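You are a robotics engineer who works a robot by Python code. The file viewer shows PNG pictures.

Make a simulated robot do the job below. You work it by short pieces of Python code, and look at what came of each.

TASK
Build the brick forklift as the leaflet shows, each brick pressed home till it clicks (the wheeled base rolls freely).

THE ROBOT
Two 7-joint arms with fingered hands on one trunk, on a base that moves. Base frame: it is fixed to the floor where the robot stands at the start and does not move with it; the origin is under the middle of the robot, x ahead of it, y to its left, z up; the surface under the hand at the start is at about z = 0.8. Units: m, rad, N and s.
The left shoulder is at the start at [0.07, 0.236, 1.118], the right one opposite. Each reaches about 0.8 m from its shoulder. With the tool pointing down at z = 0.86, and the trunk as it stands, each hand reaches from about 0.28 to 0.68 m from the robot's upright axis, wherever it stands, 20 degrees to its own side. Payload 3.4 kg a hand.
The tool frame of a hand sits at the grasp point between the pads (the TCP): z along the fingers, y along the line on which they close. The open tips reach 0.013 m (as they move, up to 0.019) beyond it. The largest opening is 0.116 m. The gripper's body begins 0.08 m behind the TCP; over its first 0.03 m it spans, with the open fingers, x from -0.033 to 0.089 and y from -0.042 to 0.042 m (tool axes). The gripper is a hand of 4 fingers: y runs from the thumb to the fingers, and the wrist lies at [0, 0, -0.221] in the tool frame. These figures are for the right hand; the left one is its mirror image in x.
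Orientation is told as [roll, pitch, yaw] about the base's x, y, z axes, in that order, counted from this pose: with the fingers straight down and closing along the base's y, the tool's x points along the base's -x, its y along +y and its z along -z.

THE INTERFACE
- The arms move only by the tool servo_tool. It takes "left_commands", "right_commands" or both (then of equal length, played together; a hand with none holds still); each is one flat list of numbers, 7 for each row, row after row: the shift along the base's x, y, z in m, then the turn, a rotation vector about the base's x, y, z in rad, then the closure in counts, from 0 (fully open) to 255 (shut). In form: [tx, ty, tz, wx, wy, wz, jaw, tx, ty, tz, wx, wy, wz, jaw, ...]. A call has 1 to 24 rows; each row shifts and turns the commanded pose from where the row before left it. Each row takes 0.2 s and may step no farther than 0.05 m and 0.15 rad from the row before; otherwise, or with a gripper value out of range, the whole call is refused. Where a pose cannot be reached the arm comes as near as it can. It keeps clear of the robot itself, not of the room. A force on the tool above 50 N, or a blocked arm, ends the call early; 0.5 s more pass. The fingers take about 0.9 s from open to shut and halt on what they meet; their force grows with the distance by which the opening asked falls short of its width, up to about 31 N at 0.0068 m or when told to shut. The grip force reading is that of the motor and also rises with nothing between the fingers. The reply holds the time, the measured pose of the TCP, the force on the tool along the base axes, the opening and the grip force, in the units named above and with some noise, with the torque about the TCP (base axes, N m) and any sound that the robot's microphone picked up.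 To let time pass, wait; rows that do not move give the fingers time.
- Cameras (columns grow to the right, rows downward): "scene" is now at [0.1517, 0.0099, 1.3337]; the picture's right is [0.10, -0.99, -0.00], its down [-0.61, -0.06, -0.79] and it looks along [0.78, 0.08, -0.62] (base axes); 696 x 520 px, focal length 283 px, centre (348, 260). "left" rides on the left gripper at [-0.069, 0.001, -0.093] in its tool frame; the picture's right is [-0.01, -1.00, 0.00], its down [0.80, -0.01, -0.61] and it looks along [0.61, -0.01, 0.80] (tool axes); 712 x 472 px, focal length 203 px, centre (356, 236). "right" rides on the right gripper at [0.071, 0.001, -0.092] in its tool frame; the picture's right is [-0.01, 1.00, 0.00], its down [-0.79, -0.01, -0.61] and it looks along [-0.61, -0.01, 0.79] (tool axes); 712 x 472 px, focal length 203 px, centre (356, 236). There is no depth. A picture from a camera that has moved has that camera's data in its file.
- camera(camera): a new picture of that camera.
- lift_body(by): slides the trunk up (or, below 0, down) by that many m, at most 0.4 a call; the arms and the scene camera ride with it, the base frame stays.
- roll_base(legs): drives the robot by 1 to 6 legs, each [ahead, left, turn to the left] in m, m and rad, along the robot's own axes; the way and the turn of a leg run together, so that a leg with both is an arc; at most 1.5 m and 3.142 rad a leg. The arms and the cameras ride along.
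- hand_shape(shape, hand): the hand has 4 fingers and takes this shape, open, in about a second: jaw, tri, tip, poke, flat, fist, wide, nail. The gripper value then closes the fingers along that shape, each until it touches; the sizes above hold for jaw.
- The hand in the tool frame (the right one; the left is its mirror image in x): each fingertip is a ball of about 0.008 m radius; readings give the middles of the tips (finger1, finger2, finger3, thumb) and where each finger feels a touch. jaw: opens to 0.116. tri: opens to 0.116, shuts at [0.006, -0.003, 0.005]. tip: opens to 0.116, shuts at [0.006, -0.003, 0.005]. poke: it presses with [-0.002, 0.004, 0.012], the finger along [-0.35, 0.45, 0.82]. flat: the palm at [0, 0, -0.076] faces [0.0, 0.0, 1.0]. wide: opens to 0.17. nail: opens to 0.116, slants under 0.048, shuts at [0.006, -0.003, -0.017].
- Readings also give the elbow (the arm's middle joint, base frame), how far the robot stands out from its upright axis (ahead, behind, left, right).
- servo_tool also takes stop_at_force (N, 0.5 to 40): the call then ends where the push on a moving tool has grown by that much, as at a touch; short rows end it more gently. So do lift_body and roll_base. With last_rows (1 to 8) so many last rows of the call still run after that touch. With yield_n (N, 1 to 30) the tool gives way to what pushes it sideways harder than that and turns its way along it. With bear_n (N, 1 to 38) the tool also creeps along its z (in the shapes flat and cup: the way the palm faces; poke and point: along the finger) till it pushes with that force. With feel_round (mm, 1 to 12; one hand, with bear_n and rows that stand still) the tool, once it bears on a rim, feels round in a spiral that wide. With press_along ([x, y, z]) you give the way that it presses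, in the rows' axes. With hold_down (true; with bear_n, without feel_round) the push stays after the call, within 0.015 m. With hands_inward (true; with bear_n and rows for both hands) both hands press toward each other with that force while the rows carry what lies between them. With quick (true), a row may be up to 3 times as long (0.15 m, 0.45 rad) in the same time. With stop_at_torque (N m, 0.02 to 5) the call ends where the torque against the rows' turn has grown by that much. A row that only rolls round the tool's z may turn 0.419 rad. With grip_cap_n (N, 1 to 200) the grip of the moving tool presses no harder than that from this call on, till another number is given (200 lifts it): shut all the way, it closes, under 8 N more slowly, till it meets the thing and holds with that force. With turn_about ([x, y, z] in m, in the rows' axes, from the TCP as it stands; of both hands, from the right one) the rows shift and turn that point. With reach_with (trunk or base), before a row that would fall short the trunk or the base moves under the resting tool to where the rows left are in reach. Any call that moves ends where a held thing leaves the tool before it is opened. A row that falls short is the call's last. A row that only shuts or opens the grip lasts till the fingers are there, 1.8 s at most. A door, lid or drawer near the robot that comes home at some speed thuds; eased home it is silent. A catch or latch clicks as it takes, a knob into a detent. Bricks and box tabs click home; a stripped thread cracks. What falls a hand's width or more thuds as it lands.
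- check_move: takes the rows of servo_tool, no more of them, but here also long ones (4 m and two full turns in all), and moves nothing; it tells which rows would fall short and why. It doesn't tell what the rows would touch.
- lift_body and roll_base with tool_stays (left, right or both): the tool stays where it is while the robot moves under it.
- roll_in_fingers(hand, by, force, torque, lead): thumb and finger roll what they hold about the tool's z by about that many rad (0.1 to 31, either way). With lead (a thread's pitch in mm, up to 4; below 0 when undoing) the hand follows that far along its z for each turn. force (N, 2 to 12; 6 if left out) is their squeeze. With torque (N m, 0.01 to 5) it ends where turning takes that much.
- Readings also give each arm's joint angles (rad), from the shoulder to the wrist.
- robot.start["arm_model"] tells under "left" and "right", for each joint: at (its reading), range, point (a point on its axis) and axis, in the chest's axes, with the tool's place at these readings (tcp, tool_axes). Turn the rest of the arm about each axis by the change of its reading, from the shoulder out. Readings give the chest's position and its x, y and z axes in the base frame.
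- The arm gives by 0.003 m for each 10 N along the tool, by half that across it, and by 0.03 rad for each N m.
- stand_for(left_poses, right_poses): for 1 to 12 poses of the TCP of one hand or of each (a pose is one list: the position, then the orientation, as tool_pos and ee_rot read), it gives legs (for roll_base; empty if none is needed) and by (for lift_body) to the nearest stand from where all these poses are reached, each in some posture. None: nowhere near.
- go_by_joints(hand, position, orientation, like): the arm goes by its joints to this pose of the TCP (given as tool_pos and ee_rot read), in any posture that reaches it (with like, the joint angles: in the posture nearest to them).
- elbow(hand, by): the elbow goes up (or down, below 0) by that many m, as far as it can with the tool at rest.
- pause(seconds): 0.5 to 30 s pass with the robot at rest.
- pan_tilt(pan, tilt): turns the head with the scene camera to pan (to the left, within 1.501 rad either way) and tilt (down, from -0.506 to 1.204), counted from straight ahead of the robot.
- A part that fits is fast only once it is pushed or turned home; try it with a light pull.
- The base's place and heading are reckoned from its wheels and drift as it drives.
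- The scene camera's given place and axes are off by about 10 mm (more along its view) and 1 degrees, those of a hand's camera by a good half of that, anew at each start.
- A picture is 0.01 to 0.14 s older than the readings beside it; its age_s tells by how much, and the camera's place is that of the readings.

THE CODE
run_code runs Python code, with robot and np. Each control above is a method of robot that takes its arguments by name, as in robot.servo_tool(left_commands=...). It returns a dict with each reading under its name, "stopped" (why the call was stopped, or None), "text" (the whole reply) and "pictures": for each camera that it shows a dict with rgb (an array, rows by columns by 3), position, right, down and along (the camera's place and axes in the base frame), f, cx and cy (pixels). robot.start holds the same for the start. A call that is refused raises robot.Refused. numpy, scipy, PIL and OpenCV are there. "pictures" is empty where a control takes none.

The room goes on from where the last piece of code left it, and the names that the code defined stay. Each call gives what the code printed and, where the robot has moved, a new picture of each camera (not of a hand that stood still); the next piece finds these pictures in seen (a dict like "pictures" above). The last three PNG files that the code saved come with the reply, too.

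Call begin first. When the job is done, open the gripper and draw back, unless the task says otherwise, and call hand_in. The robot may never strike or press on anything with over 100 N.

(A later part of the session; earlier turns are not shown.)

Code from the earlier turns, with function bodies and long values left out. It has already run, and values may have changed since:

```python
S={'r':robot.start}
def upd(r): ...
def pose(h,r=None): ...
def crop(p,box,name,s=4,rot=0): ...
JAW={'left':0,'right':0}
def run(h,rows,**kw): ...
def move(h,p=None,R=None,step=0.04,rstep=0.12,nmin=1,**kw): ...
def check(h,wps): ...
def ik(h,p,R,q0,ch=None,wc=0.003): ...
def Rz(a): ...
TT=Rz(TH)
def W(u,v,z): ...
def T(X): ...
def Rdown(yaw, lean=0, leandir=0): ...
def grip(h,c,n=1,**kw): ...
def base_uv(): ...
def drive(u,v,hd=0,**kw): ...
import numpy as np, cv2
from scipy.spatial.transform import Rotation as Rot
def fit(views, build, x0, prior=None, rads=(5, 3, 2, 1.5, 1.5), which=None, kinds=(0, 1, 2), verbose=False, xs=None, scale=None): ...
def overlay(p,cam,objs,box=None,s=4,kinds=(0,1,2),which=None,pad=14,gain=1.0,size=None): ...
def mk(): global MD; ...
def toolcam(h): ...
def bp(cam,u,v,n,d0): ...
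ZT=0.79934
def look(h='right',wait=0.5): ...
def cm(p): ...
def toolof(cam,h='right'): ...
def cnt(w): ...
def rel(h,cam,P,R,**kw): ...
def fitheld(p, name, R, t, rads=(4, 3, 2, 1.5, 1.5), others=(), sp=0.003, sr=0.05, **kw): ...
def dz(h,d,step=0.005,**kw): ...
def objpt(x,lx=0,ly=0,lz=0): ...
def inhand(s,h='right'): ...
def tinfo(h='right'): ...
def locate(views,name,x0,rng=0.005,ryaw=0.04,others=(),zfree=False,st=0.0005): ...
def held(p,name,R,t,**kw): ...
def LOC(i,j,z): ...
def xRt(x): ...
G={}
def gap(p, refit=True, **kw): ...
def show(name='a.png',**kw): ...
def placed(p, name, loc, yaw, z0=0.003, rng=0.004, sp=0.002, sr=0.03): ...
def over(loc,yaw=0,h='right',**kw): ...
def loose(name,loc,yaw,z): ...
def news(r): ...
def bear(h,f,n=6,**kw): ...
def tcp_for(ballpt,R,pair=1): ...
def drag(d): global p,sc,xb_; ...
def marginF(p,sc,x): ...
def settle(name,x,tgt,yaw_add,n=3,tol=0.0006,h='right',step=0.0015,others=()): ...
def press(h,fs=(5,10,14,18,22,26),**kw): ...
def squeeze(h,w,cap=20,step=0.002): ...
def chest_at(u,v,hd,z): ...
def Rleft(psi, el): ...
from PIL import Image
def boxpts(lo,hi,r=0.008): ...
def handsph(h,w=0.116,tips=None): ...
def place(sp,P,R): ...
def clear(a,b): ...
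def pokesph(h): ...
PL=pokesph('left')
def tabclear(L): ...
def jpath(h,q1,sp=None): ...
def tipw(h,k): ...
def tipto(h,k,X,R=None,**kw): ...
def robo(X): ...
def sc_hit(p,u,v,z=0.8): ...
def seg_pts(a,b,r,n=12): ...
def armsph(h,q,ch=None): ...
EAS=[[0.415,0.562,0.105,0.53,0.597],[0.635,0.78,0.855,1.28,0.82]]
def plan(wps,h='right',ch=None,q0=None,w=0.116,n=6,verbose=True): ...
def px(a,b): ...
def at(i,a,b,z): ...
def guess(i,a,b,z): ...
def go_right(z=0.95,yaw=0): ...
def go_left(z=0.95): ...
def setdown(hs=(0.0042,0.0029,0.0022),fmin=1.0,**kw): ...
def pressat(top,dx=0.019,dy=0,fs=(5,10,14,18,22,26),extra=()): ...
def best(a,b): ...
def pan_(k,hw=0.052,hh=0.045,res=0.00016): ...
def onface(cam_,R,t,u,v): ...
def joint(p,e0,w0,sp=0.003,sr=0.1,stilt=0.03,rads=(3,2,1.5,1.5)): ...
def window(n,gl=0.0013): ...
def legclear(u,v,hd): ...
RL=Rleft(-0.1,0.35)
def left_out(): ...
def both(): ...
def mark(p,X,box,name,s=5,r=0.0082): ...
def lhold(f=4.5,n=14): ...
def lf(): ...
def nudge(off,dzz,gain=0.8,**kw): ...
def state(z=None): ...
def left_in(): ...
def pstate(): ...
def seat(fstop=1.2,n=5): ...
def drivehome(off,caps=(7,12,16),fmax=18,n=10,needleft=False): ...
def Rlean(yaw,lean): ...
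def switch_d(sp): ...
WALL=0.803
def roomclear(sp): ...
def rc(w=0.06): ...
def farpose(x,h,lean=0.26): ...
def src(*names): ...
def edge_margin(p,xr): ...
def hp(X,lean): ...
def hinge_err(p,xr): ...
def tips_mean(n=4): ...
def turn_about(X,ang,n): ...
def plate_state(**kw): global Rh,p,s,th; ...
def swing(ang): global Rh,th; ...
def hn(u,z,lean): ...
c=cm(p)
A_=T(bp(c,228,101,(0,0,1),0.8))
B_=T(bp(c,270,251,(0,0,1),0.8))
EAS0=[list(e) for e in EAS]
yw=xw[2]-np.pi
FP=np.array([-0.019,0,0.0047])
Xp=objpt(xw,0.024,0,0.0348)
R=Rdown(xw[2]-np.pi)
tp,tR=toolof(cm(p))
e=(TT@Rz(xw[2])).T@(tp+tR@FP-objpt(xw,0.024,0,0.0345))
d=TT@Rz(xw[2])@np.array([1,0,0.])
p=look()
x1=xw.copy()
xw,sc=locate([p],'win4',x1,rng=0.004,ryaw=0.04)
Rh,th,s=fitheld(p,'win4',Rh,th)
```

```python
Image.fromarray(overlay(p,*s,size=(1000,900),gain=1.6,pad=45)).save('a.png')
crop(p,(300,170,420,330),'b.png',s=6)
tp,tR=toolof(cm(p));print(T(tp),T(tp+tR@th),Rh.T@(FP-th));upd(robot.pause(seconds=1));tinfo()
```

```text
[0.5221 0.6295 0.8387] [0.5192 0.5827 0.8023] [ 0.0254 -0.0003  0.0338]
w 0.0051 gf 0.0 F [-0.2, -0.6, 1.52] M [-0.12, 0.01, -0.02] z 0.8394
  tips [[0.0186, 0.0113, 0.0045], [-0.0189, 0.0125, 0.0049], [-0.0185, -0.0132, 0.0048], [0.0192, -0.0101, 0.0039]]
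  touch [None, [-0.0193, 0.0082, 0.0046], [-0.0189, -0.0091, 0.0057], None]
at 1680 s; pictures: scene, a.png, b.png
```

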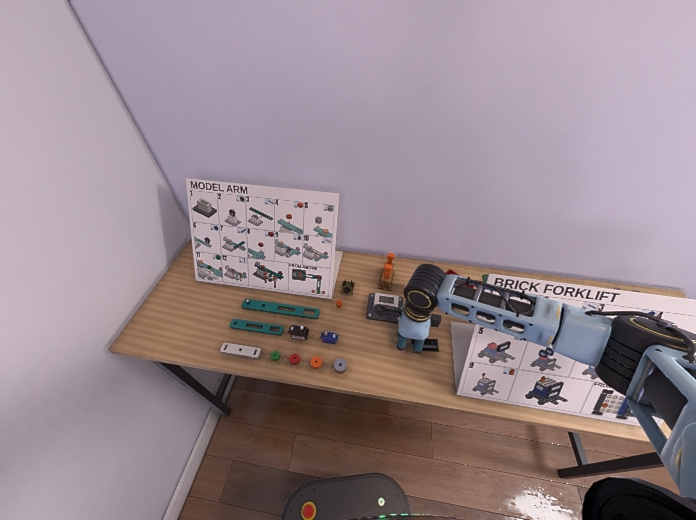

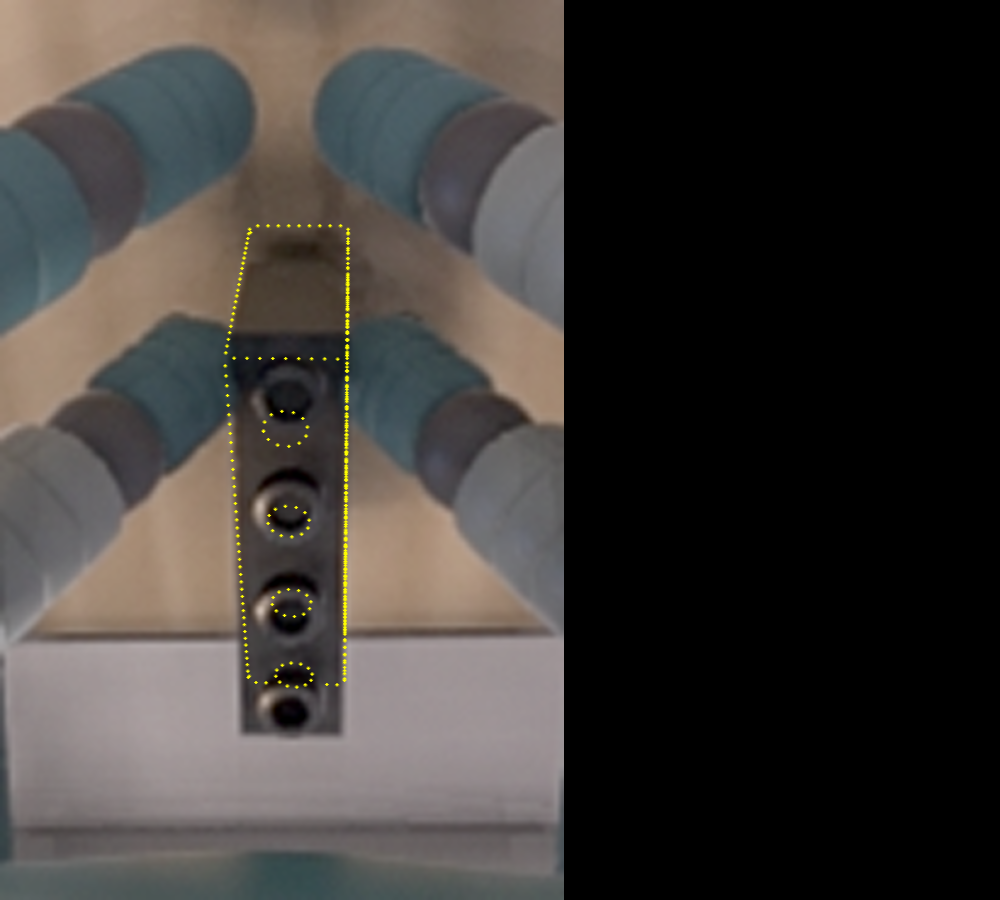

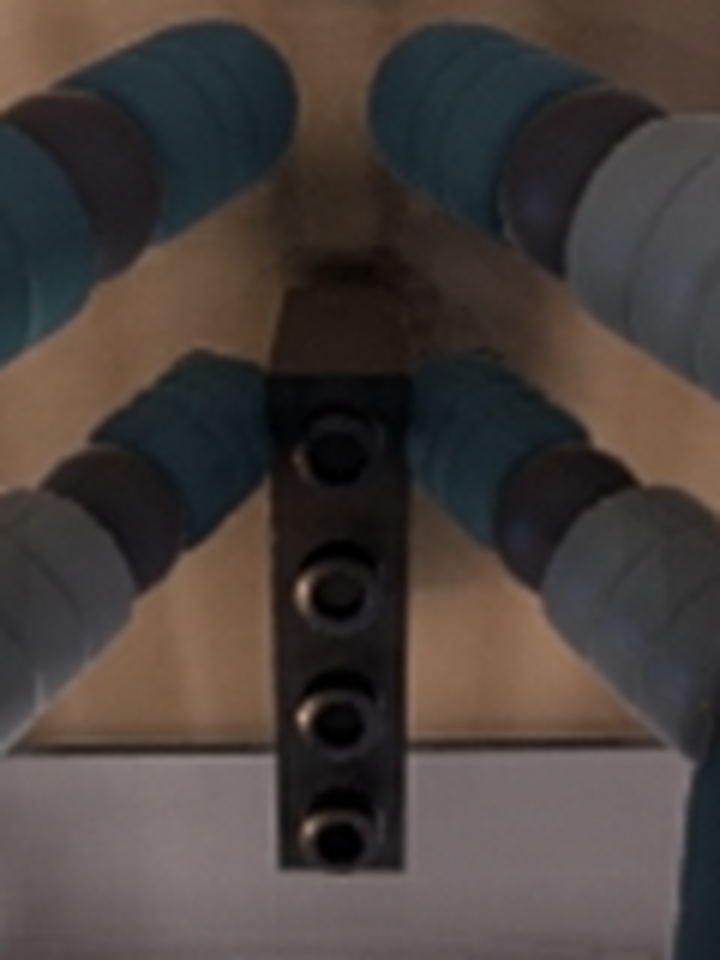

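```python
def fit_w2(p,Rg,tg,angs=np.arange(-0.45,0.2,0.05)):
    best=None
    for a in angs:
        Q=Rot.from_rotvec([0,a,0]).as_matrix();R1,t1=Q@Rg,FP+Q@(tg-FP)
        tc=toolcam('right')
        def build(x): return [(tc,[(MD['win4'],Rot.from_rotvec(x[3:]).as_matrix()@R1,t1+x[:3])])]
        x,info=fit([p],build,np.zeros(6),lambda x:np.r_[x[:3]/0.002,x[3:]/0.03],rads=(3,2,1.5),which=[0]);sc_=info['n']*info['inl']
        if best is None or sc_>best[0]: best=(sc_,a,build(x)[0])
    print('best',best[:2]);o=best[2][1][0];return o[1],o[2],best[2]
Rg_=np.diag([1.,-1,-1]);tg_=FP-Rg_@np.array([0.0245,0,0.0345])
Rh,th,s=fit_w2(p,Rg_,tg_,np.arange(-0.45,0.46,0.05));tp,tR=toolof(cm(p));print('ends z',[round((tp+tR@(th+Rh@[x_,0,0]))[2]-ZT,4) for x_ in (0.032,-0.032)],Rh.T@(FP-th))
run('right',[list(-d*0.002)+[0,0,0,JAW['right']]]*4);dz('right',0.003,step=0.001)
p=look();Rh,th,s=fit_w2(p,Rg_,tg_,np.arange(-0.3,0.31,0.05));tp,tR=toolof(cm(p));print('ends z',[round((tp+tR@(th+Rh@[x_,0,0]))[2]-ZT,4) for x_ in (0.032,-0.032)],Rh.T@(FP-th));tinfo()
Image.fromarray(overlay(p,*s,size=(1000,900),gain=1.6,pad=45)).save('a.png')
```

```text
best (174.0, np.float64(-0.30000000000000004))
ends z [np.float64(-0.0006), np.float64(0.0197)] [ 0.0238 -0.0002  0.0345]
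best (176.0, np.float64(-0.10000000000000003))
ends z [np.float64(0.0006), np.float64(0.0083)] [ 0.0241 -0.0001  0.0347]
w 0.0052 gf 0.2 F [0.18, -0.11, -0.25] M [-0.01, -0.01, -0.02] z 0.8415
  tips [[0.0186, 0.0113, 0.0045], [-0.0188, 0.0121, 0.0046], [-0.0185, -0.0132, 0.0048], [0.0192, -0.0101, 0.0039]]
  touch [None, [-0.0192, 0.0083, 0.0052], [-0.0189, -0.0081, 0.0045], None]
at 1684 s; pictures: scene, right, a.png
```

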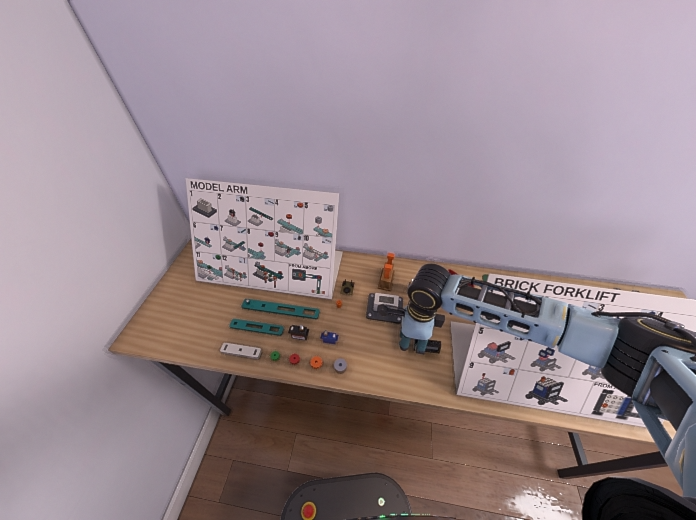

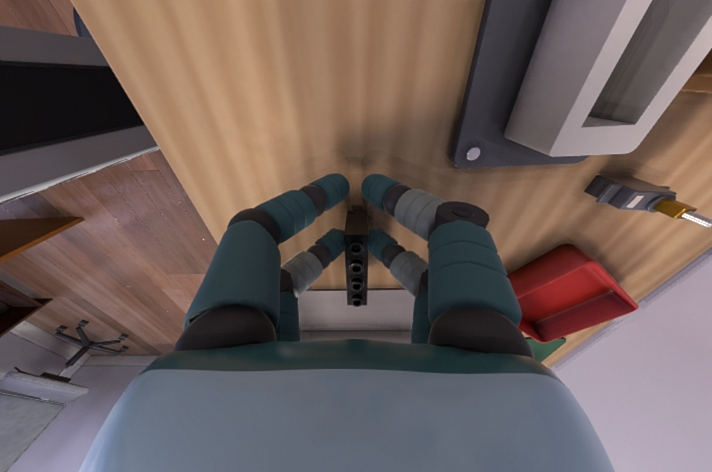

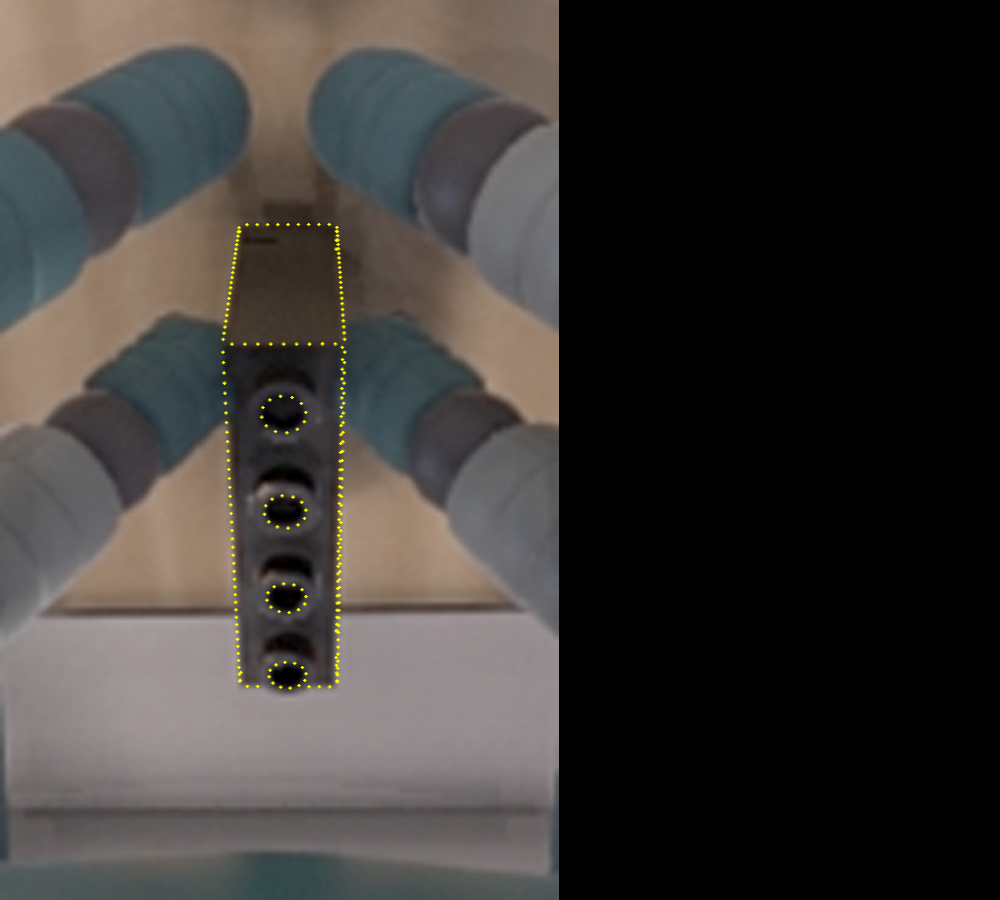

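```python
def w2state(angs=None):
    global p,Rh,th,s
    p=look();Rh,th,s=fit_w2(p,Rh,th,np.arange(-0.1,0.11,0.05) if angs is None else angs);tp,tR=toolof(cm(p));Rw=tR@Rh
    print('ends z',[round(float((tp+tR@(th+Rh@[x_,0,0]))[2]-ZT),4) for x_ in (0.032,-0.032)],'pinch',Rh.T@(FP-th),'pos',T(tp+tR@th),'up',T(Rw[:,2]),'F',S['r']['right_mean force'])
    return tp+tR@th,Rw
dz('right',0.004,step=0.001)
move('right',pose('right')[0]+W(-0.018,0.095,0),step=0.006)
X,Rw=w2state(np.arange(-0.1,0.31,0.05));rc(0.02)
def w2_to(X,hgt,yaw):
    Rt_=TT@Rz(yaw)@Rh.T;Xt=X.copy();Xt[2]=ZT+hgt;return rel('right',cm(p),Xt-Rt_@th,Rt_,step=0.001,rstep=0.03,stop_at_force=2.5)
w2_to(X,0.003,1.5);X,Rw=w2state()
w2_to(X,0.0005,1.5);X,Rw=w2state()
```

```text
best (200.0, np.float64(0.0))
ends z [0.0071, 0.0146] pinch [ 0.024  -0.0002  0.0344] pos [0.499  0.6722 0.8102] up [0.0022 0.1175 0.9931] F [0.04, -0.45, -0.11]
hand e1 0.141 e2 0.154 wall 0.243 | arm e1 0.082 e2 0.228 wall 0.248 switch 0.579 [0.853, 0.499, -1.361, 1.585, 0.948, -1.431, 1.358] elbow [0.394 0.439 1.125]
best (200.0, np.float64(-0.05))
ends z [0.0007, 0.0017] pinch [ 0.024  -0.0004  0.0347] pos [0.5002 0.6694 0.8006] up [-0.0093  0.0162  0.9998] F [-0.01, -0.5, -0.2]
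best (198.0, np.float64(0.0))
ends z [0.0011, 0.0003] pinch [ 0.024  -0.0004  0.0345] pos [0.5008 0.6709 0.8001] up [-0.0087 -0.0121  0.9999] F [0.25, -0.09, 0.05]
at 1693 s; pictures: scene, right
```

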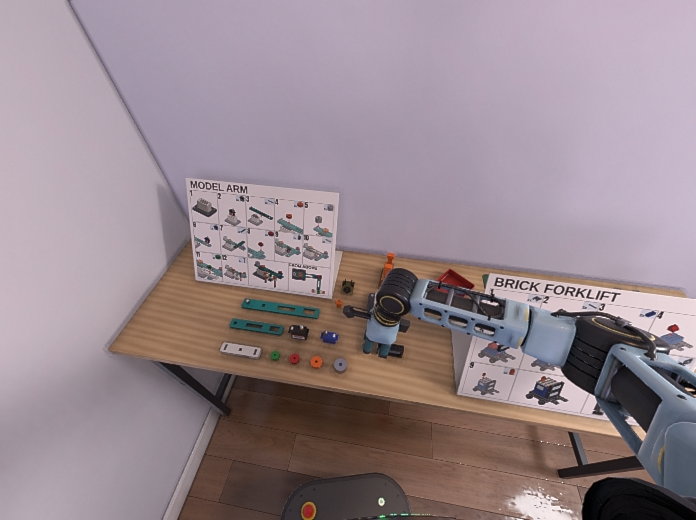

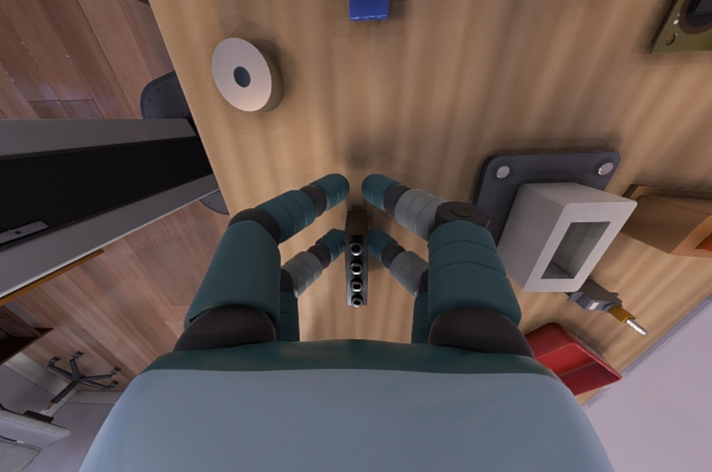

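```python
run('right',[[0,0,-0.0003,0,0,0,JAW['right']]]*2+[[0,0,0,0,0,0,JAW['right']]]*2);print(S['r']['right_mean force'])
grip('right',cnt(0.030),n=4,grip_cap_n=3);dz('right',0.04,step=0.006)
xw=np.array([0.5008,0.6709,1.5,ZT])
move('right',objpt(xw,0,-0.019,0.08),Rdown(xw[2]-np.pi/2),step=0.01,rstep=0.13)
grip('right',cnt(0.076),n=3,grip_cap_n=3)
p=look();xw,sc=locate([p],'win4',xw,rng=0.006,ryaw=0.08);rc(0.076)
p,xw,sc=settle('win4',xw,(0,-0.019,0.055),-np.pi/2,n=1,step=0.006)
p,xw,sc=settle('win4',xw,(0,-0.019,0.035),-np.pi/2,n=4,step=0.003);rc(0.076)
Image.fromarray(overlay(p,*sc[0],size=(1000,900),gain=1.5,pad=45)).save('a.png')
```

```text
[0.58, -0.16, -0.33]
win4 u,v,yaw,z [0.4999 0.6709 1.4901 0.7993] tilt [-0.  0.] n 333 med 0.20 inl 0.95
hand e1 0.086 e2 0.176 wall 0.220 | arm e1 0.070 e2 0.258 wall 0.235 switch 0.539 [1.028, 0.688, -1.496, 1.716, 1.117, -1.37, -0.241] elbow [0.405 0.395 1.173]
win4 u,v,yaw,z [0.4999 0.6709 1.4903 0.7993] tilt [-0.  0.] n 331 med 0.19 inl 0.95
tool in obj frame [  0.1918 -17.5862  79.1177] [-0.001   0.0059  0.0123]
win4 u,v,yaw,z [0.4995 0.6709 1.4855 0.7993] tilt [-0.  0.] n 364 med 0.25 inl 0.89
tool in obj frame [  0.2864 -17.775   56.8135] [-0.0041 -0.0017  0.0053]
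win4 u,v,yaw,z [0.4995 0.6708 1.4867 0.7993] tilt [-0.  0.] n 362 med 0.25 inl 0.90
tool in obj frame [  0.3585 -17.7279  56.8935] [-0.0039 -0.0017  0.0042]
win4 u,v,yaw,z [0.5001 0.671  1.4871 0.7993] tilt [-0.      0.0001] n 367 med 0.25 inl 0.88
tool in obj frame [ -0.1029 -18.8066  35.6541] [ 0.0044 -0.0011 -0.0018]
win4 u,v,yaw,z [0.4991 0.6688 1.4867 0.7993] tilt [-0.      0.0001] n 369 med 0.22 inl 0.92
tool in obj frame [ -0.6584 -19.866   34.6653] [-0.0077  0.0031 -0.0033]
win4 u,v,yaw,z [0.4984 0.6708 1.4882 0.7993] tilt [0. 0.] n 369 med 0.38 inl 0.72
tool in obj frame [ -0.1281 -19.9696  33.178 ] [ 0.0017 -0.0047 -0.0052]
win4 u,v,yaw,z [0.5003 0.6699 1.4876 0.7993] tilt [-0. -0.] n 369 med 0.24 inl 0.93
tool in obj frame [  0.034  -18.3168  35.6847] [0.0037 0.0033 0.0048]
hand e1 0.086 e2 0.162 wall 0.219 | arm e1 0.058 e2 0.242 wall 0.234 switch 0.549 [0.96, 0.642, -1.52, 1.604, 1.063, -1.278, -0.267] elbow [0.399 0.403 1.157]
at 1712 s; pictures: scene, right, a.png
```

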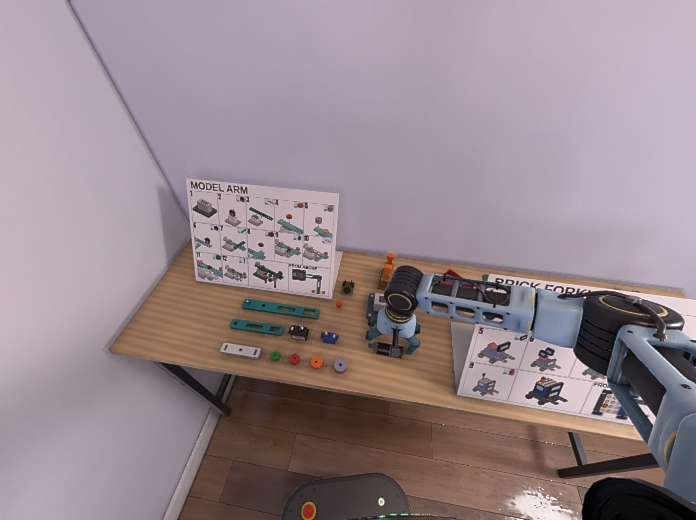

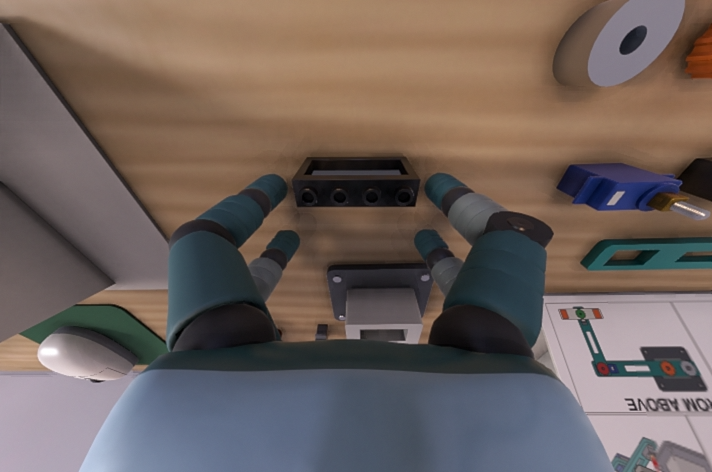

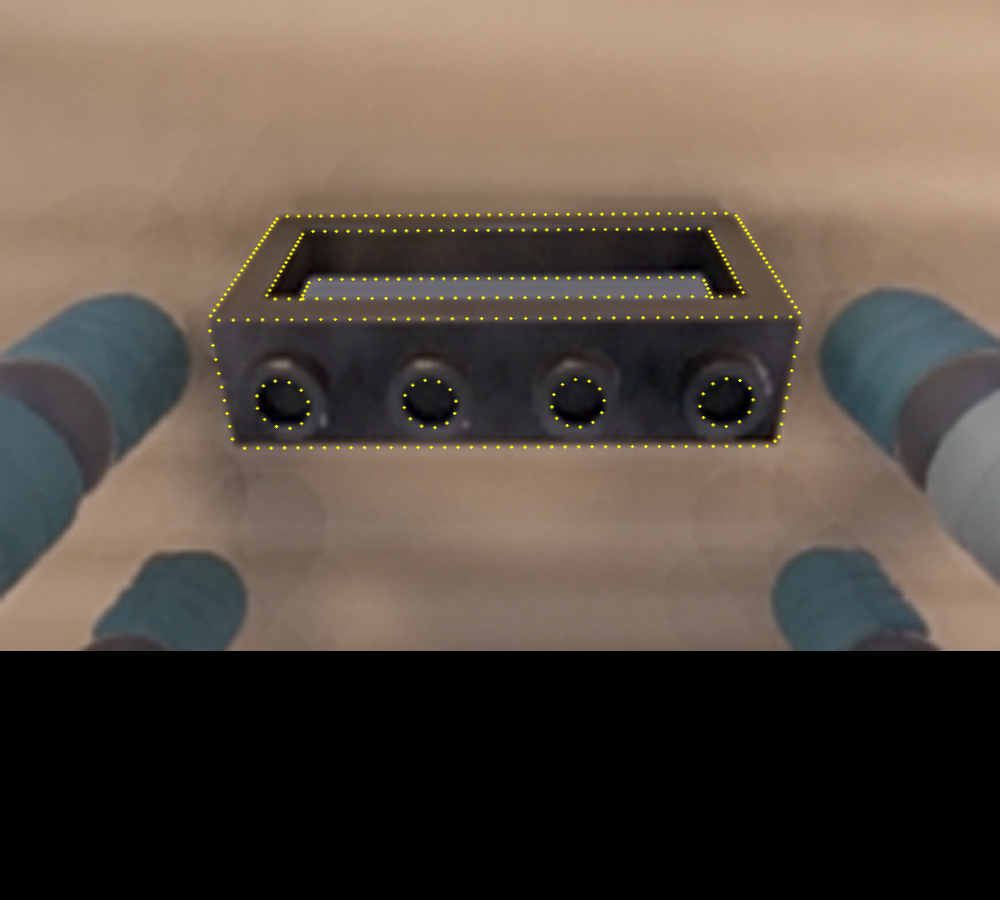

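```python
Rh,th=inhand(sc[0])
squeeze('right',0.067,cap=3);grip('right',cnt(0.050),n=8,grip_cap_n=3);tinfo()
dz('right',0.008,step=0.002);dz('right',0.03,step=0.006)
p=look();Rh,th,s=held(p,'win4',Rh,th);tinfo();print(Rot.from_matrix(toolof(cm(p))[1]@Rh@(TT@Rz(xw[2])).T).as_rotvec())
Image.fromarray(overlay(p,*s,size=(1000,900),gain=1.5,pad=45)).save('a.png')
```

```text
w 0.0671 gf 0.2 F [-0.02, -0.07, 0.12] M [0.01, 0.02, 0.01] z 0.8344
  tips [[0.0185, 0.0416, 0.0058], [-0.0189, 0.0411, 0.0058], [-0.0186, -0.0423, 0.0048], [0.0186, -0.0424, 0.0051]]
  touch None
w 0.0555 gf 2.9 F [-0.04, 0.07, -0.17] M [0.03, -0.02, 0.03] z 0.8344
  tips [[0.0194, 0.0383, 0.0052], [-0.019, 0.0309, 0.0048], [-0.0195, -0.0322, 0.0051], [0.0193, -0.0387, 0.0048]]
  touch [[0.0194, 0.0321, 0.0047], None, None, [0.0184, -0.0323, 0.0053]]
held win4 t [17.981   0.1751 36.1993] rot vs guess [-0.0028 -0.0005  0.0038] sd [0.1043 0.1365 0.2926 5.9612 3.482  3.4107] n 340 med 0.21 inl 0.93
   rot in hand vs ref [-0.0028 -0.0005  0.0038]
w 0.0555 gf 2.7 F [0.13, -0.06, -0.02] M [0.01, -0.03, 0.0] z 0.8723
  tips [[0.0194, 0.0383, 0.0052], [-0.019, 0.0309, 0.0048], [-0.0195, -0.0322, 0.0051], [0.0193, -0.0387, 0.0048]]
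  touch [[0.0189, 0.0319, 0.0048], None, None, [0.0185, -0.0316, 0.0048]]
[ 0.001  -0.0022 -0.0028]
at 1719 s; pictures: scene, right, a.png
```

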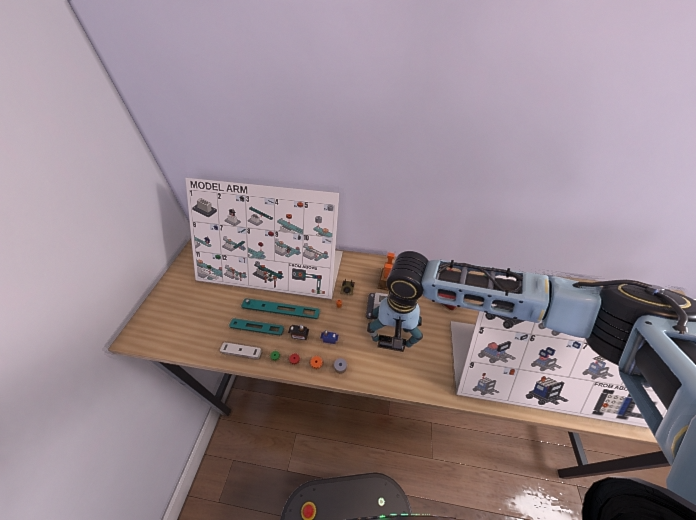

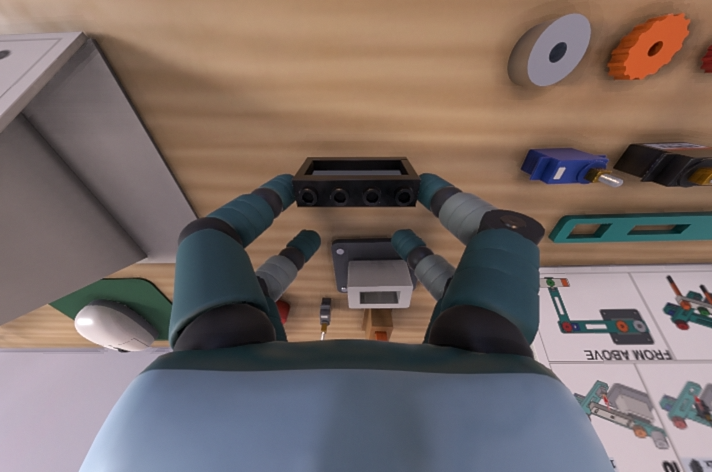

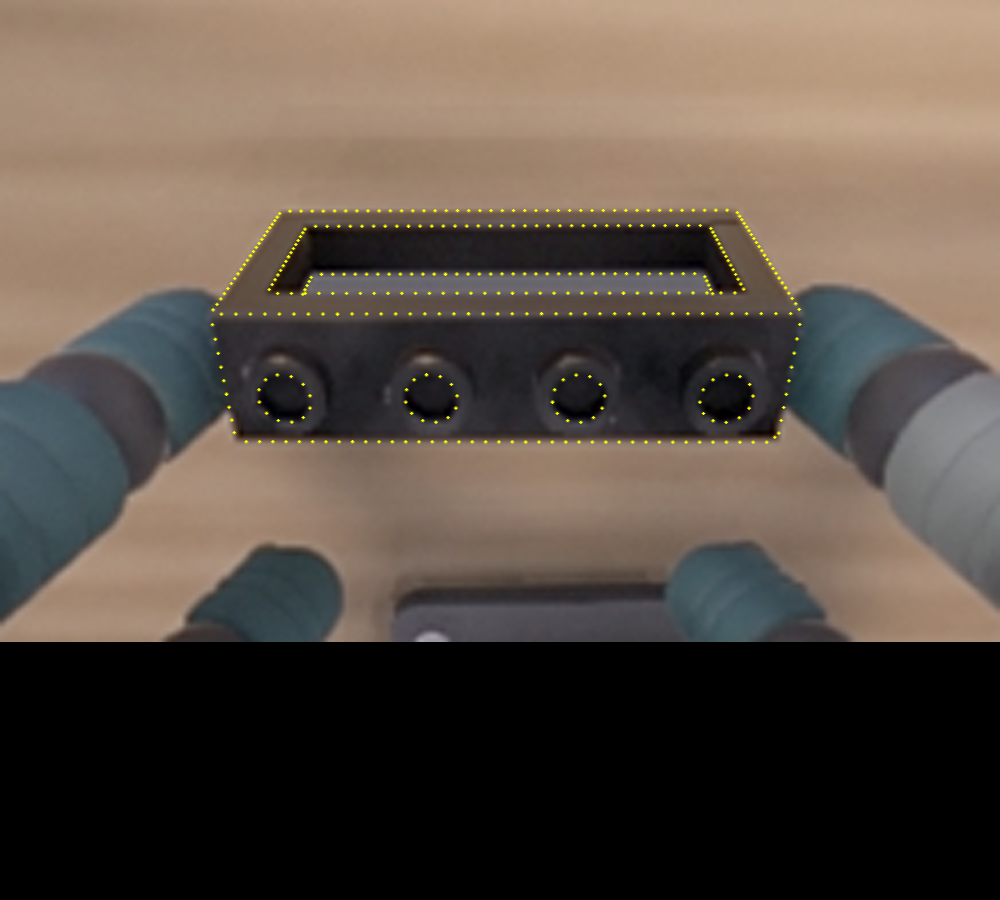

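```python
G.update(name='win4',loc=LOC(5,1.5,0.0448),yaw=np.pi/2,Rh=Rh,th=th,Rh0=Rh,th0=th,h='right')
EAS[0]=list(EAS0[0]);EAS[0][2]-=0.015
go_right(z=0.975)
move('right',W(0.63,-0.01,0.985),Rdown(-0.06),step=0.015);rc(0.06)
p=look();G['Rh'],G['th'],s=held(p,'win4',Rh,th);G['Rh0'],G['th0']=G['Rh'],G['th']
e,w=gap(p,refit=False,rng=0.018,ryaw=0.06);show(pad=60)
```

```text
drive [-0.0379  0.7183  0.002 ] None []
{'e1': np.float64(0.11342592346688996), 'e2': np.float64(0.459423191843698), 'wall': np.float64(0.3968965124890271)} [[0.0183, 0.0325, 0.0052], None, None, [0.0191, -0.0319, 0.0047]]
drive [-0.0336  0.1793 -0.005 ] None []
drive [ 0.1732  0.1786 -0.008 ] None []
[ 0.5532 -0.0937  0.9756] [1.122, 1.26, -1.4, 2.152, 1.318, -1.428, -0.67]
hand e1 0.050 e2 0.807 wall 0.111 | arm e1 0.131 e2 0.839 wall 0.125 switch 0.122 [1.192, 0.836, -1.374, 1.824, 1.307, -1.552, -0.548] elbow [ 0.433 -0.241  1.222]
held win4 t [17.9404  0.2395 36.191 ] rot vs guess [-0.0055  0.0021 -0.0001] sd [0.1081 0.1417 0.2999 5.5031 3.3046 3.2582] n 341 med 0.20 inl 0.93
   rot in hand vs ref [-0.0055  0.0021 -0.0001]
asm [ 0.6439 -0.003  -0.0732  0.8212  0.     -0.0005] n 840 med 0.22 inl 0.88
  GAP mm [-74.01  -9.13  72.45] rot [0.0041 0.0015 0.0025]
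at 1739 s; pictures: scene, right, left, a.png
```

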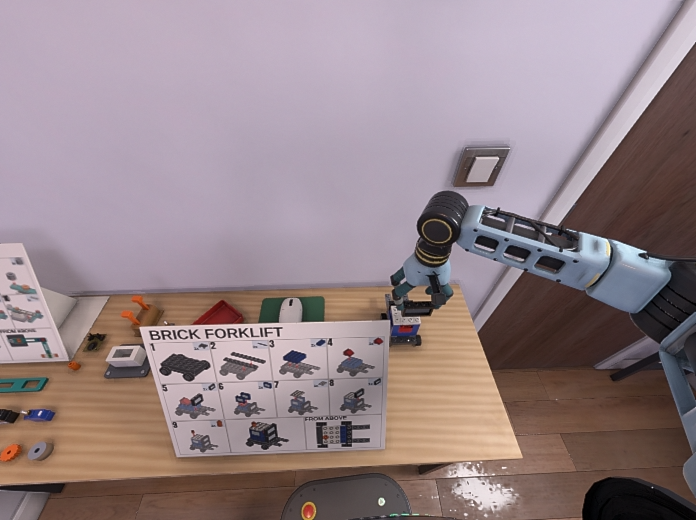

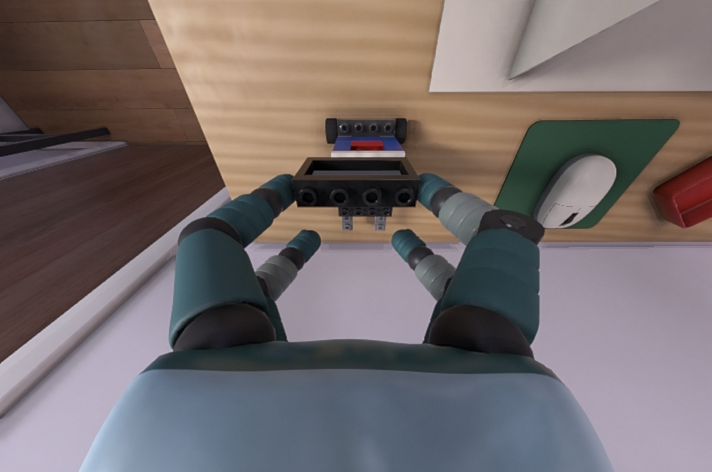

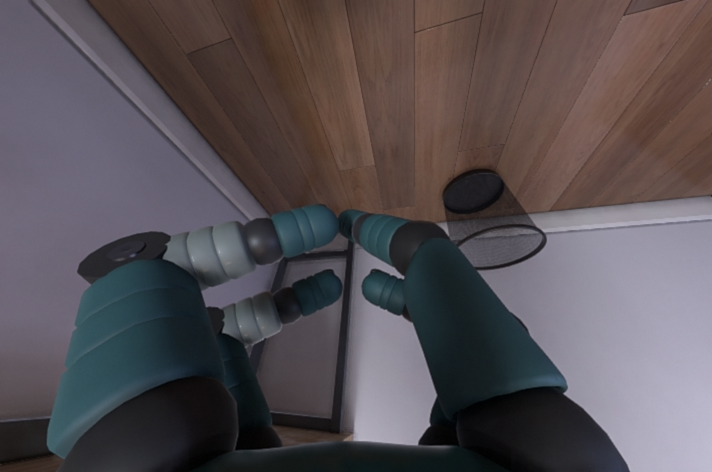

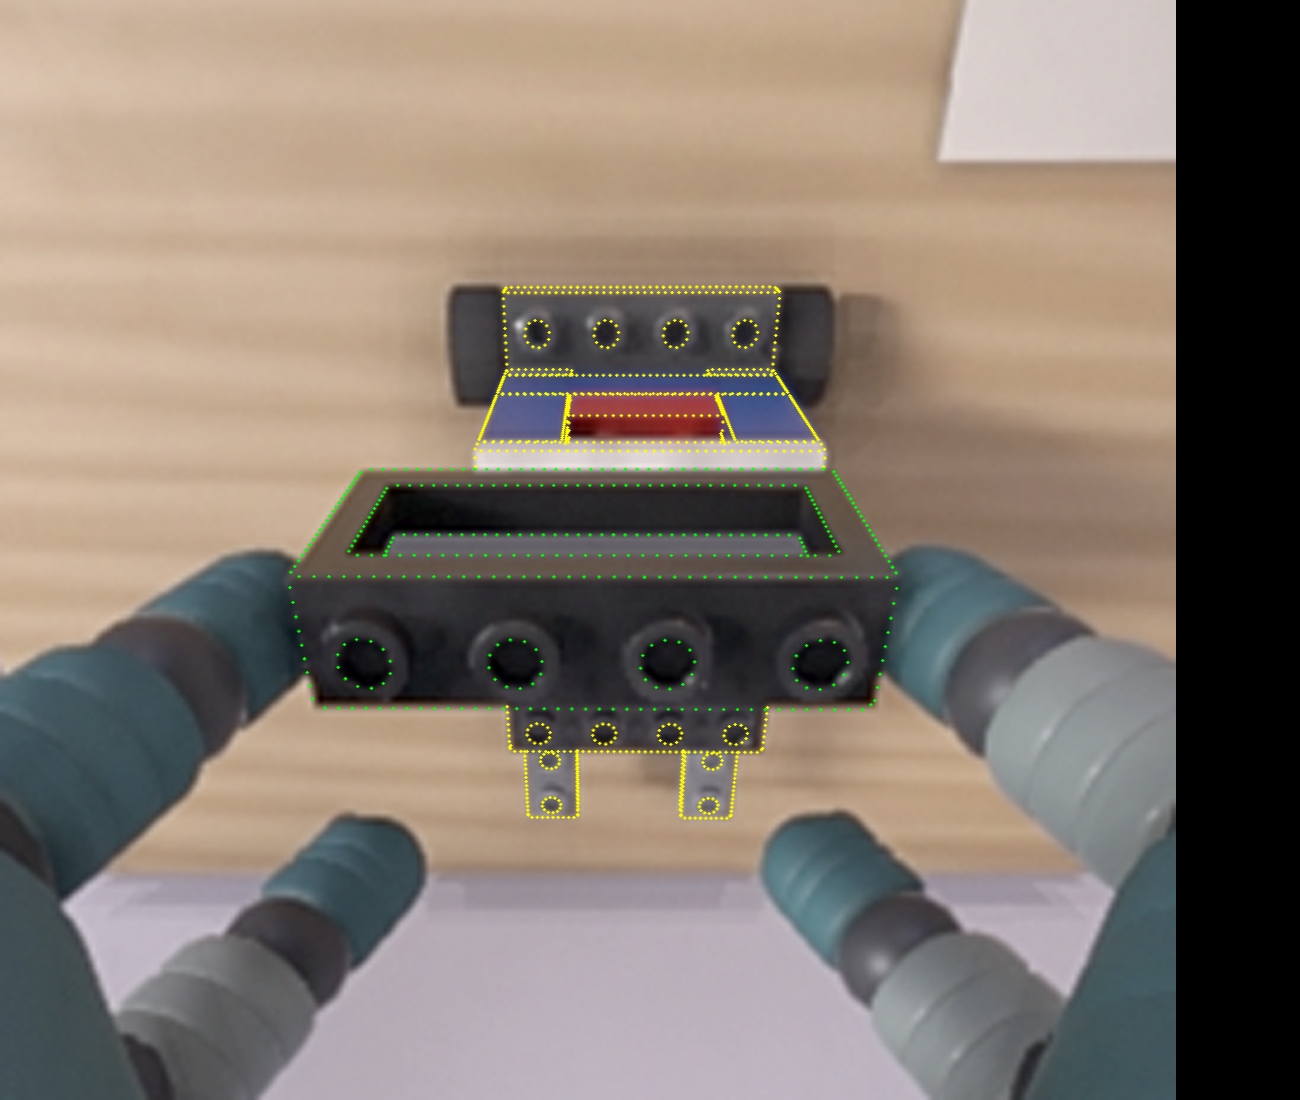

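```python
c=cm(p);print('easel corner',T(bp(c,429.5,91,(0,0,1),0.8)),T(bp(c,442,2,(0,0,1),0.8)),'far edge',T(bp(c,360,242,(0,0,1),0.8)),T(bp(c,600,242,(0,0,1),0.8)),'right edge',T(bp(c,150,2,(0,0,1),0.8)),T(bp(c,228,192,(0,0,1),0.8)))
print(WALL,base_uv(),S['r']['chest position'],legclear(0.12,0.08,0),legclear(0.11,0.07,0))
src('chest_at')
R,t=xRt(G['x'])
Rr=Rdown(G['x'][2]);Pr=t+R@G['loc']-Rr@G['th']
for j in (1,2):
    Xl=t+R@LOC(1,j,0.0829);Pl=Xl-RL@np.array(S['r']['left_fingertips'][3])
    print(j,T(Pl),'hands',clear(place(PL,Pl,RL),place(handsph('right',0.066),Pr,Rr))[0],roomclear(place(PL,Pl,RL)))
print(T(Pr),roomclear(place(handsph('right',0.066),Pr,Rr)))
```

```text
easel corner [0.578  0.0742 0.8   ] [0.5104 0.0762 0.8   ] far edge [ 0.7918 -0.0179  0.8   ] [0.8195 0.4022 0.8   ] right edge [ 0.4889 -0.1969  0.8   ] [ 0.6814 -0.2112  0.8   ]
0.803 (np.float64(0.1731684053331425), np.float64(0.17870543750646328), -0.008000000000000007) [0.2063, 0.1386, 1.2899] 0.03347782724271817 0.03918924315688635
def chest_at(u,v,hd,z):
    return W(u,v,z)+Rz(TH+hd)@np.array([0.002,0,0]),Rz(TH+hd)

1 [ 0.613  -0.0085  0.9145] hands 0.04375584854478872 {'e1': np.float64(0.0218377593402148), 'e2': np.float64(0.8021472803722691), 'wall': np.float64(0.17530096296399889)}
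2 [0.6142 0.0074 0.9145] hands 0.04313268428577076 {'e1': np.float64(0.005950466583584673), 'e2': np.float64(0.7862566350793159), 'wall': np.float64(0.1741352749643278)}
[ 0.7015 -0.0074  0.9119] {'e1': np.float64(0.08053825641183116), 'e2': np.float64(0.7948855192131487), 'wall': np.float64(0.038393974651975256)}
at 1739 s; pictures: none, as the robot has not moved
```

```python
EAS[0][2]=0.077;WALL=0.803
Xl=t+R@LOC(1,1,0.0829);Pl=Xl-RL@np.array(S['r']['left_fingertips'][3])
qr0=np.array(S['r']['right_joint angles'])
for zc in (1.215,1.24,1.265):
    ch=chest_at(0.115,0.065,0,zc)
    for dzr in (0,0.06):
        q,e_,m_=ik('right',Pr+[0,0,dzr],Rr,qr0,ch);A=armsph('right',q,ch);print(zc,'R',np.round(q,2),'err %.4f m %.2f'%(e_,m_),{k:round(float(v),3) for k,v in roomclear(A).items()},'switch %.3f'%switch_d(A))
    ql=np.array([-0.03,1.79,-1.6,2.2,2.2,1.39,1.25]);bu,bv=0.115,0.065
    for P_w,R_w in [(W(bu+0.22,bv+0.52,0.86),Rleft(0.55,0.45)),(W(bu+0.31,bv+0.385,0.865),Rleft(0.35,0.4)),(W(bu+0.40,bv+0.25,0.87),Rleft(0.15,0.35)),(W(bu+0.42,bv+0.02,0.90),Rleft(-0.05,0.35)),(W(bu+0.43,bv-0.08,0.94),RL),(Pl,RL)]:
        ql,e_,m_=ik('left',P_w,R_w,ql,ch);print('   L',np.round(ql,2),'err %.4f m %.2f'%(e_,m_))
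    print('   arm e1',roomclear(armsph('left',ql,ch))['e1'],'table',tabclear(armsph('left',ql,ch)).min())
```

```text
1.215 R [ 1.4   0.15 -1.55  0.85  1.45 -1.46 -0.79] err 0.0000 m 0.55 {'e1': 0.12, 'e2': 0.817, 'wall': 0.049} switch 0.053
1.215 R [ 1.54  0.17 -1.6   0.91  1.57 -1.53 -0.76] err 0.0000 m 0.48 {'e1': 0.151, 'e2': 0.823, 'wall': 0.049} switch 0.053
   L [-0.04  1.79 -1.6   2.19  2.2   1.4   1.25] err 0.0000 m 0.32
   L [-0.11  1.55 -1.28  2.34  2.23  1.4   0.77] err 0.0001 m 0.18
   L [-0.32  1.01 -0.76  2.27  2.23  1.12  0.15] err 0.0000 m 0.25
   L [-0.19  0.23 -0.92  2.06  2.1   1.03 -0.48] err 0.0000 m 0.45
   L [ 0.02 -0.02 -1.09  1.88  2.14  1.19 -0.55] err 0.0000 m 0.38
   L [ 0.18 -0.02 -1.01  1.68  2.26  1.09 -0.48] err 0.0000 m 0.38
   arm e1 0.06061673716524197 table 0.1253987272928486
1.24 R [ 1.34  0.12 -1.52  0.81  1.39 -1.43 -0.81] err 0.0000 m 0.52 {'e1': 0.119, 'e2': 0.817, 'wall': 0.049} switch 0.053
1.24 R [ 1.48  0.17 -1.58  0.9   1.52 -1.5  -0.77] err 0.0000 m 0.51 {'e1': 0.152, 'e2': 0.823, 'wall': 0.049} switch 0.053
   L [-0.1   1.69 -1.54  2.11  2.21  1.41  1.25] err 0.0000 m 0.41
   L [-0.19  1.47 -1.21  2.24  2.2   1.38  0.77] err 0.0000 m 0.27
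   L [-0.32  0.95 -0.77  2.17  2.16  1.07  0.19] err 0.0000 m 0.34
   L [-0.19  0.24 -0.93  1.98  2.06  0.99 -0.39] err 0.0000 m 0.53
   L [ 0.01 -0.01 -1.09  1.81  2.11  1.15 -0.47] err 0.0000 m 0.39
   L [ 0.18 -0.02 -1.02  1.61  2.22  1.05 -0.4 ] err 0.0000 m 0.38
   arm e1 0.061702240292063705 table 0.13468572369751364
1.265 R [ 1.28  0.09 -1.48  0.74  1.33 -1.4  -0.84] err 0.0000 m 0.49 {'e1': 0.119, 'e2': 0.817, 'wall': 0.049} switch 0.053
1.265 R [ 1.42  0.15 -1.56  0.87  1.47 -1.47 -0.78] err 0.0000 m 0.53 {'e1': 0.153, 'e2': 0.823, 'wall': 0.049} switch 0.053
   L [-0.17  1.6  -1.46  2.01  2.21  1.4   1.25] err 0.0000 m 0.50
   L [-0.25  1.38 -1.14  2.14  2.17  1.35  0.77] err 0.0000 m 0.37
   L [-0.33  0.89 -0.77  2.08  2.1   1.03  0.23] err 0.0000 m 0.44
   L [-0.19  0.24 -0.93  1.9   2.02  0.96 -0.3 ] err 0.0000 m 0.61
   L [ 0.01  0.   -1.1   1.74  2.07  1.11 -0.39] err 0.0000 m 0.40
   L [ 0.18 -0.02 -1.03  1.53  2.18  1.01 -0.32] err 0.0000 m 0.39
   arm e1 0.06222764763138217 table 0.13846092735029752
at 1739 s; pictures: none, as the robot has not moved
```

```python
move('right',W(0.55,-0.085,0.985),Rdown(-0.06),step=0.015)
drive(-0.075,0.18,0);drive(-0.075,0.065,0)
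r=upd(robot.lift_body(by=-0.06,tool_stays='right'));print(r['stopped'],r['chest position'],T(pose('right')[0]),r['right_joint angles'])
left_out();print(both())
```

```text
drive [-0.0797  0.1823 -0.012 ] None []
drive [-0.0742  0.0636 -0.002 ] None []
None [-0.0577, 0.0769, 1.2323] [ 0.3057 -0.1956  0.9881] [1.206, 1.258, -1.257, 2.218, 1.461, -1.609, -0.581]
joint path: max u 0.265, lowest z 0.526
goj None [] [-0.159, 1.716, -1.491, 2.129, 2.208, 1.422, 1.258]
every row is in reach
left fingertips at the last pose, as now bent (base frame): [[0.335, -0.072, 0.966], [0.323, -0.068, 0.93], [0.315, -0.092, 0.93], [0.35, -0.091, 0.94]]
hands 0.06199461093967823
[0.394, 0.126, -1.395, 1.848, 2.375, 1.456, -0.264] [ 0.3567 -0.0155  0.9391] [0.1071 0.304  0.977 ] [[0.0183, 0.032, 0.0058], None, None, [0.019, -0.0322, 0.0049]]
('hands 0.082', {'e1': np.float64(0.131), 'e2': np.float64(0.871), 'wall': np.float64(0.432)}, 'arm e1 0.284')
at 1758 s; pictures: scene, right, left
```

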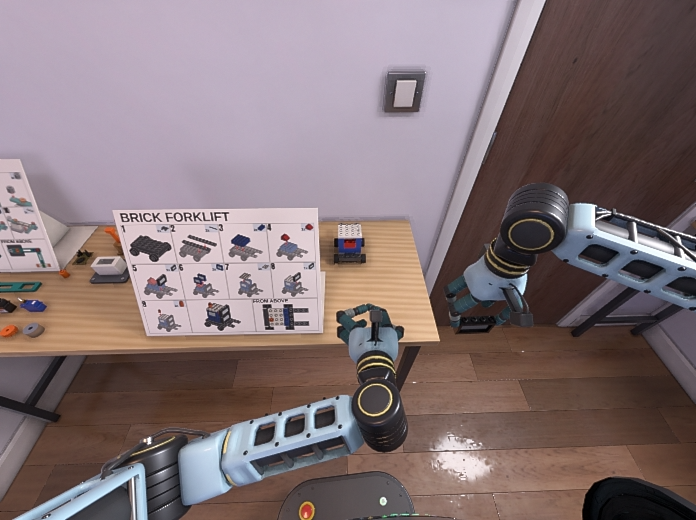

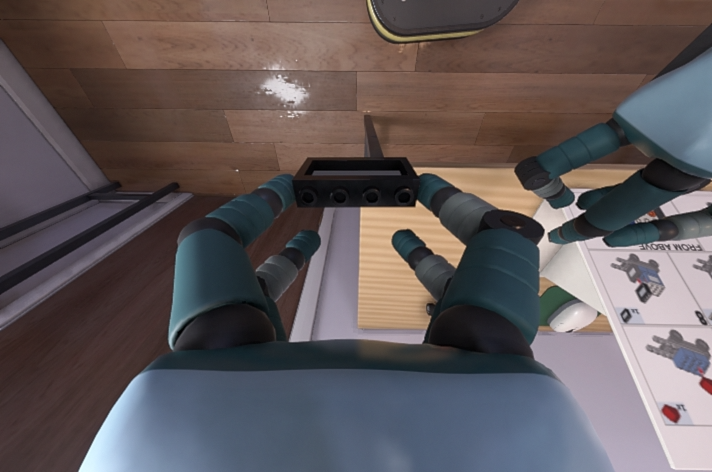

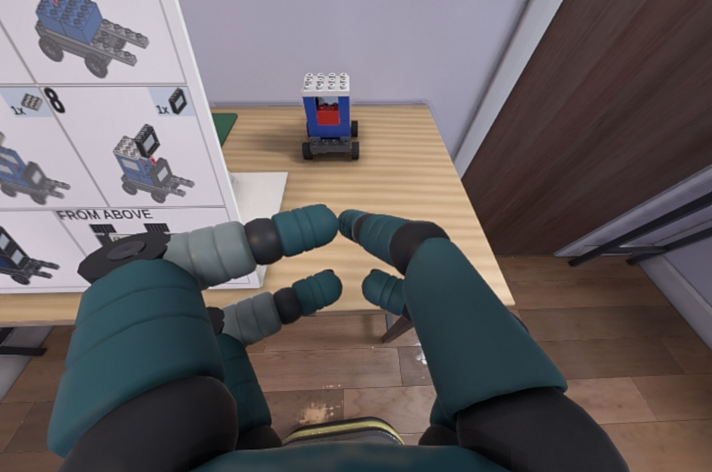

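```python
drive(0.115,0.065,0);print(both(),legclear(base_uv()[0]+0.005,base_uv()[1]+0.016,base_uv()[2]),T(pose('left')[0]),T(pose('right')[0]))
wps=[(W(0.60,-0.17,0.985),Rdown(-0.07)),(W(0.69,-0.12,0.985),Rdown(-0.07)),(W(0.695,-0.01,0.98),Rdown(-0.07))]
plan(wps,w=0.066);print([round(float(clear(place(PL,*pose('left')),place(handsph('right',0.066),P_w,R_w))[0]),3) for P_w,R_w in wps])
r=check('right',wps)
if 'every row is in reach' in r['text']:
    for P_w,R_w in wps: move('right',P_w,R_w,step=0.015)
    rc(0.066);print(both())
    p=look();G['Rh'],G['th'],s=held(p,'win4',G['Rh'],G['th']);G['Rh0'],G['th0']=G['Rh'],G['th']
    e,w=gap(p,refit=False,rng=0.015,ryaw=0.04);show(pad=60)
```

```text
drive [0.118  0.0665 0.002 ] None []
('hands 0.082', {'e1': np.float64(0.022), 'e2': np.float64(0.818), 'wall': np.float64(0.24)}, 'arm e1 0.118') 0.03161033423669282 [ 0.5488 -0.0129  0.9399] [ 0.4978 -0.193   0.9866]
[ 0.6   -0.17   0.985] q [ 1.57  0.93 -1.65  1.76  1.56 -1.5  -0.67] err 0.0000 margin 0.36 hand e1,e2,wall [180. 967. 140.] arm [236. 998. 151.]
[ 0.69  -0.12   0.985] q [ 1.56  0.55 -1.63  1.22  1.59 -1.5  -0.82] err 0.0000 margin 0.50 hand e1,e2,wall [165. 910.  50.] arm [225. 937.  61.]
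[ 0.695 -0.01   0.98 ] q [ 1.54  0.23 -1.62  1.01  1.57 -1.51 -0.72] err 0.0000 margin 0.50 hand e1,e2,wall [ 83. 800.  45.] arm [158. 828.  56.]
[0.093, 0.126, 0.103]
every row is in reach
right fingertips at the last pose, as now bent (base frame): [[0.671, -0.11, 0.975], [0.705, -0.127, 0.975], [0.688, -0.187, 0.975], [0.65, -0.183, 0.975]]
hand e1 0.083 e2 0.801 wall 0.046 | arm e1 0.153 e2 0.830 wall 0.061 switch 0.062 [1.36, 0.237, -1.295, 1.061, 1.276, -1.656, -0.714] elbow [ 0.458 -0.208  1.184]
('hands 0.103', {'e1': np.float64(0.021), 'e2': np.float64(0.817), 'wall': np.float64(0.24)}, 'arm e1 0.117')
held win4 t [18.0174  0.1426 35.915 ] rot vs guess [ 0.0035  0.0023 -0.0008] sd [0.1078 0.1434 0.292  5.7696 3.2947 3.4532] n 334 med 0.21 inl 0.88
   rot in hand vs ref [ 0.0035  0.0023 -0.0008]
asm [ 0.6422 -0.0061 -0.0767  0.8218 -0.0002 -0.0003] n 627 med 0.22 inl 0.89
  GAP mm [-6.89 -1.43 69.59] rot [ 0.0036 -0.006  -0.0015]
at 1768 s; pictures: scene, right, left, a.png
```

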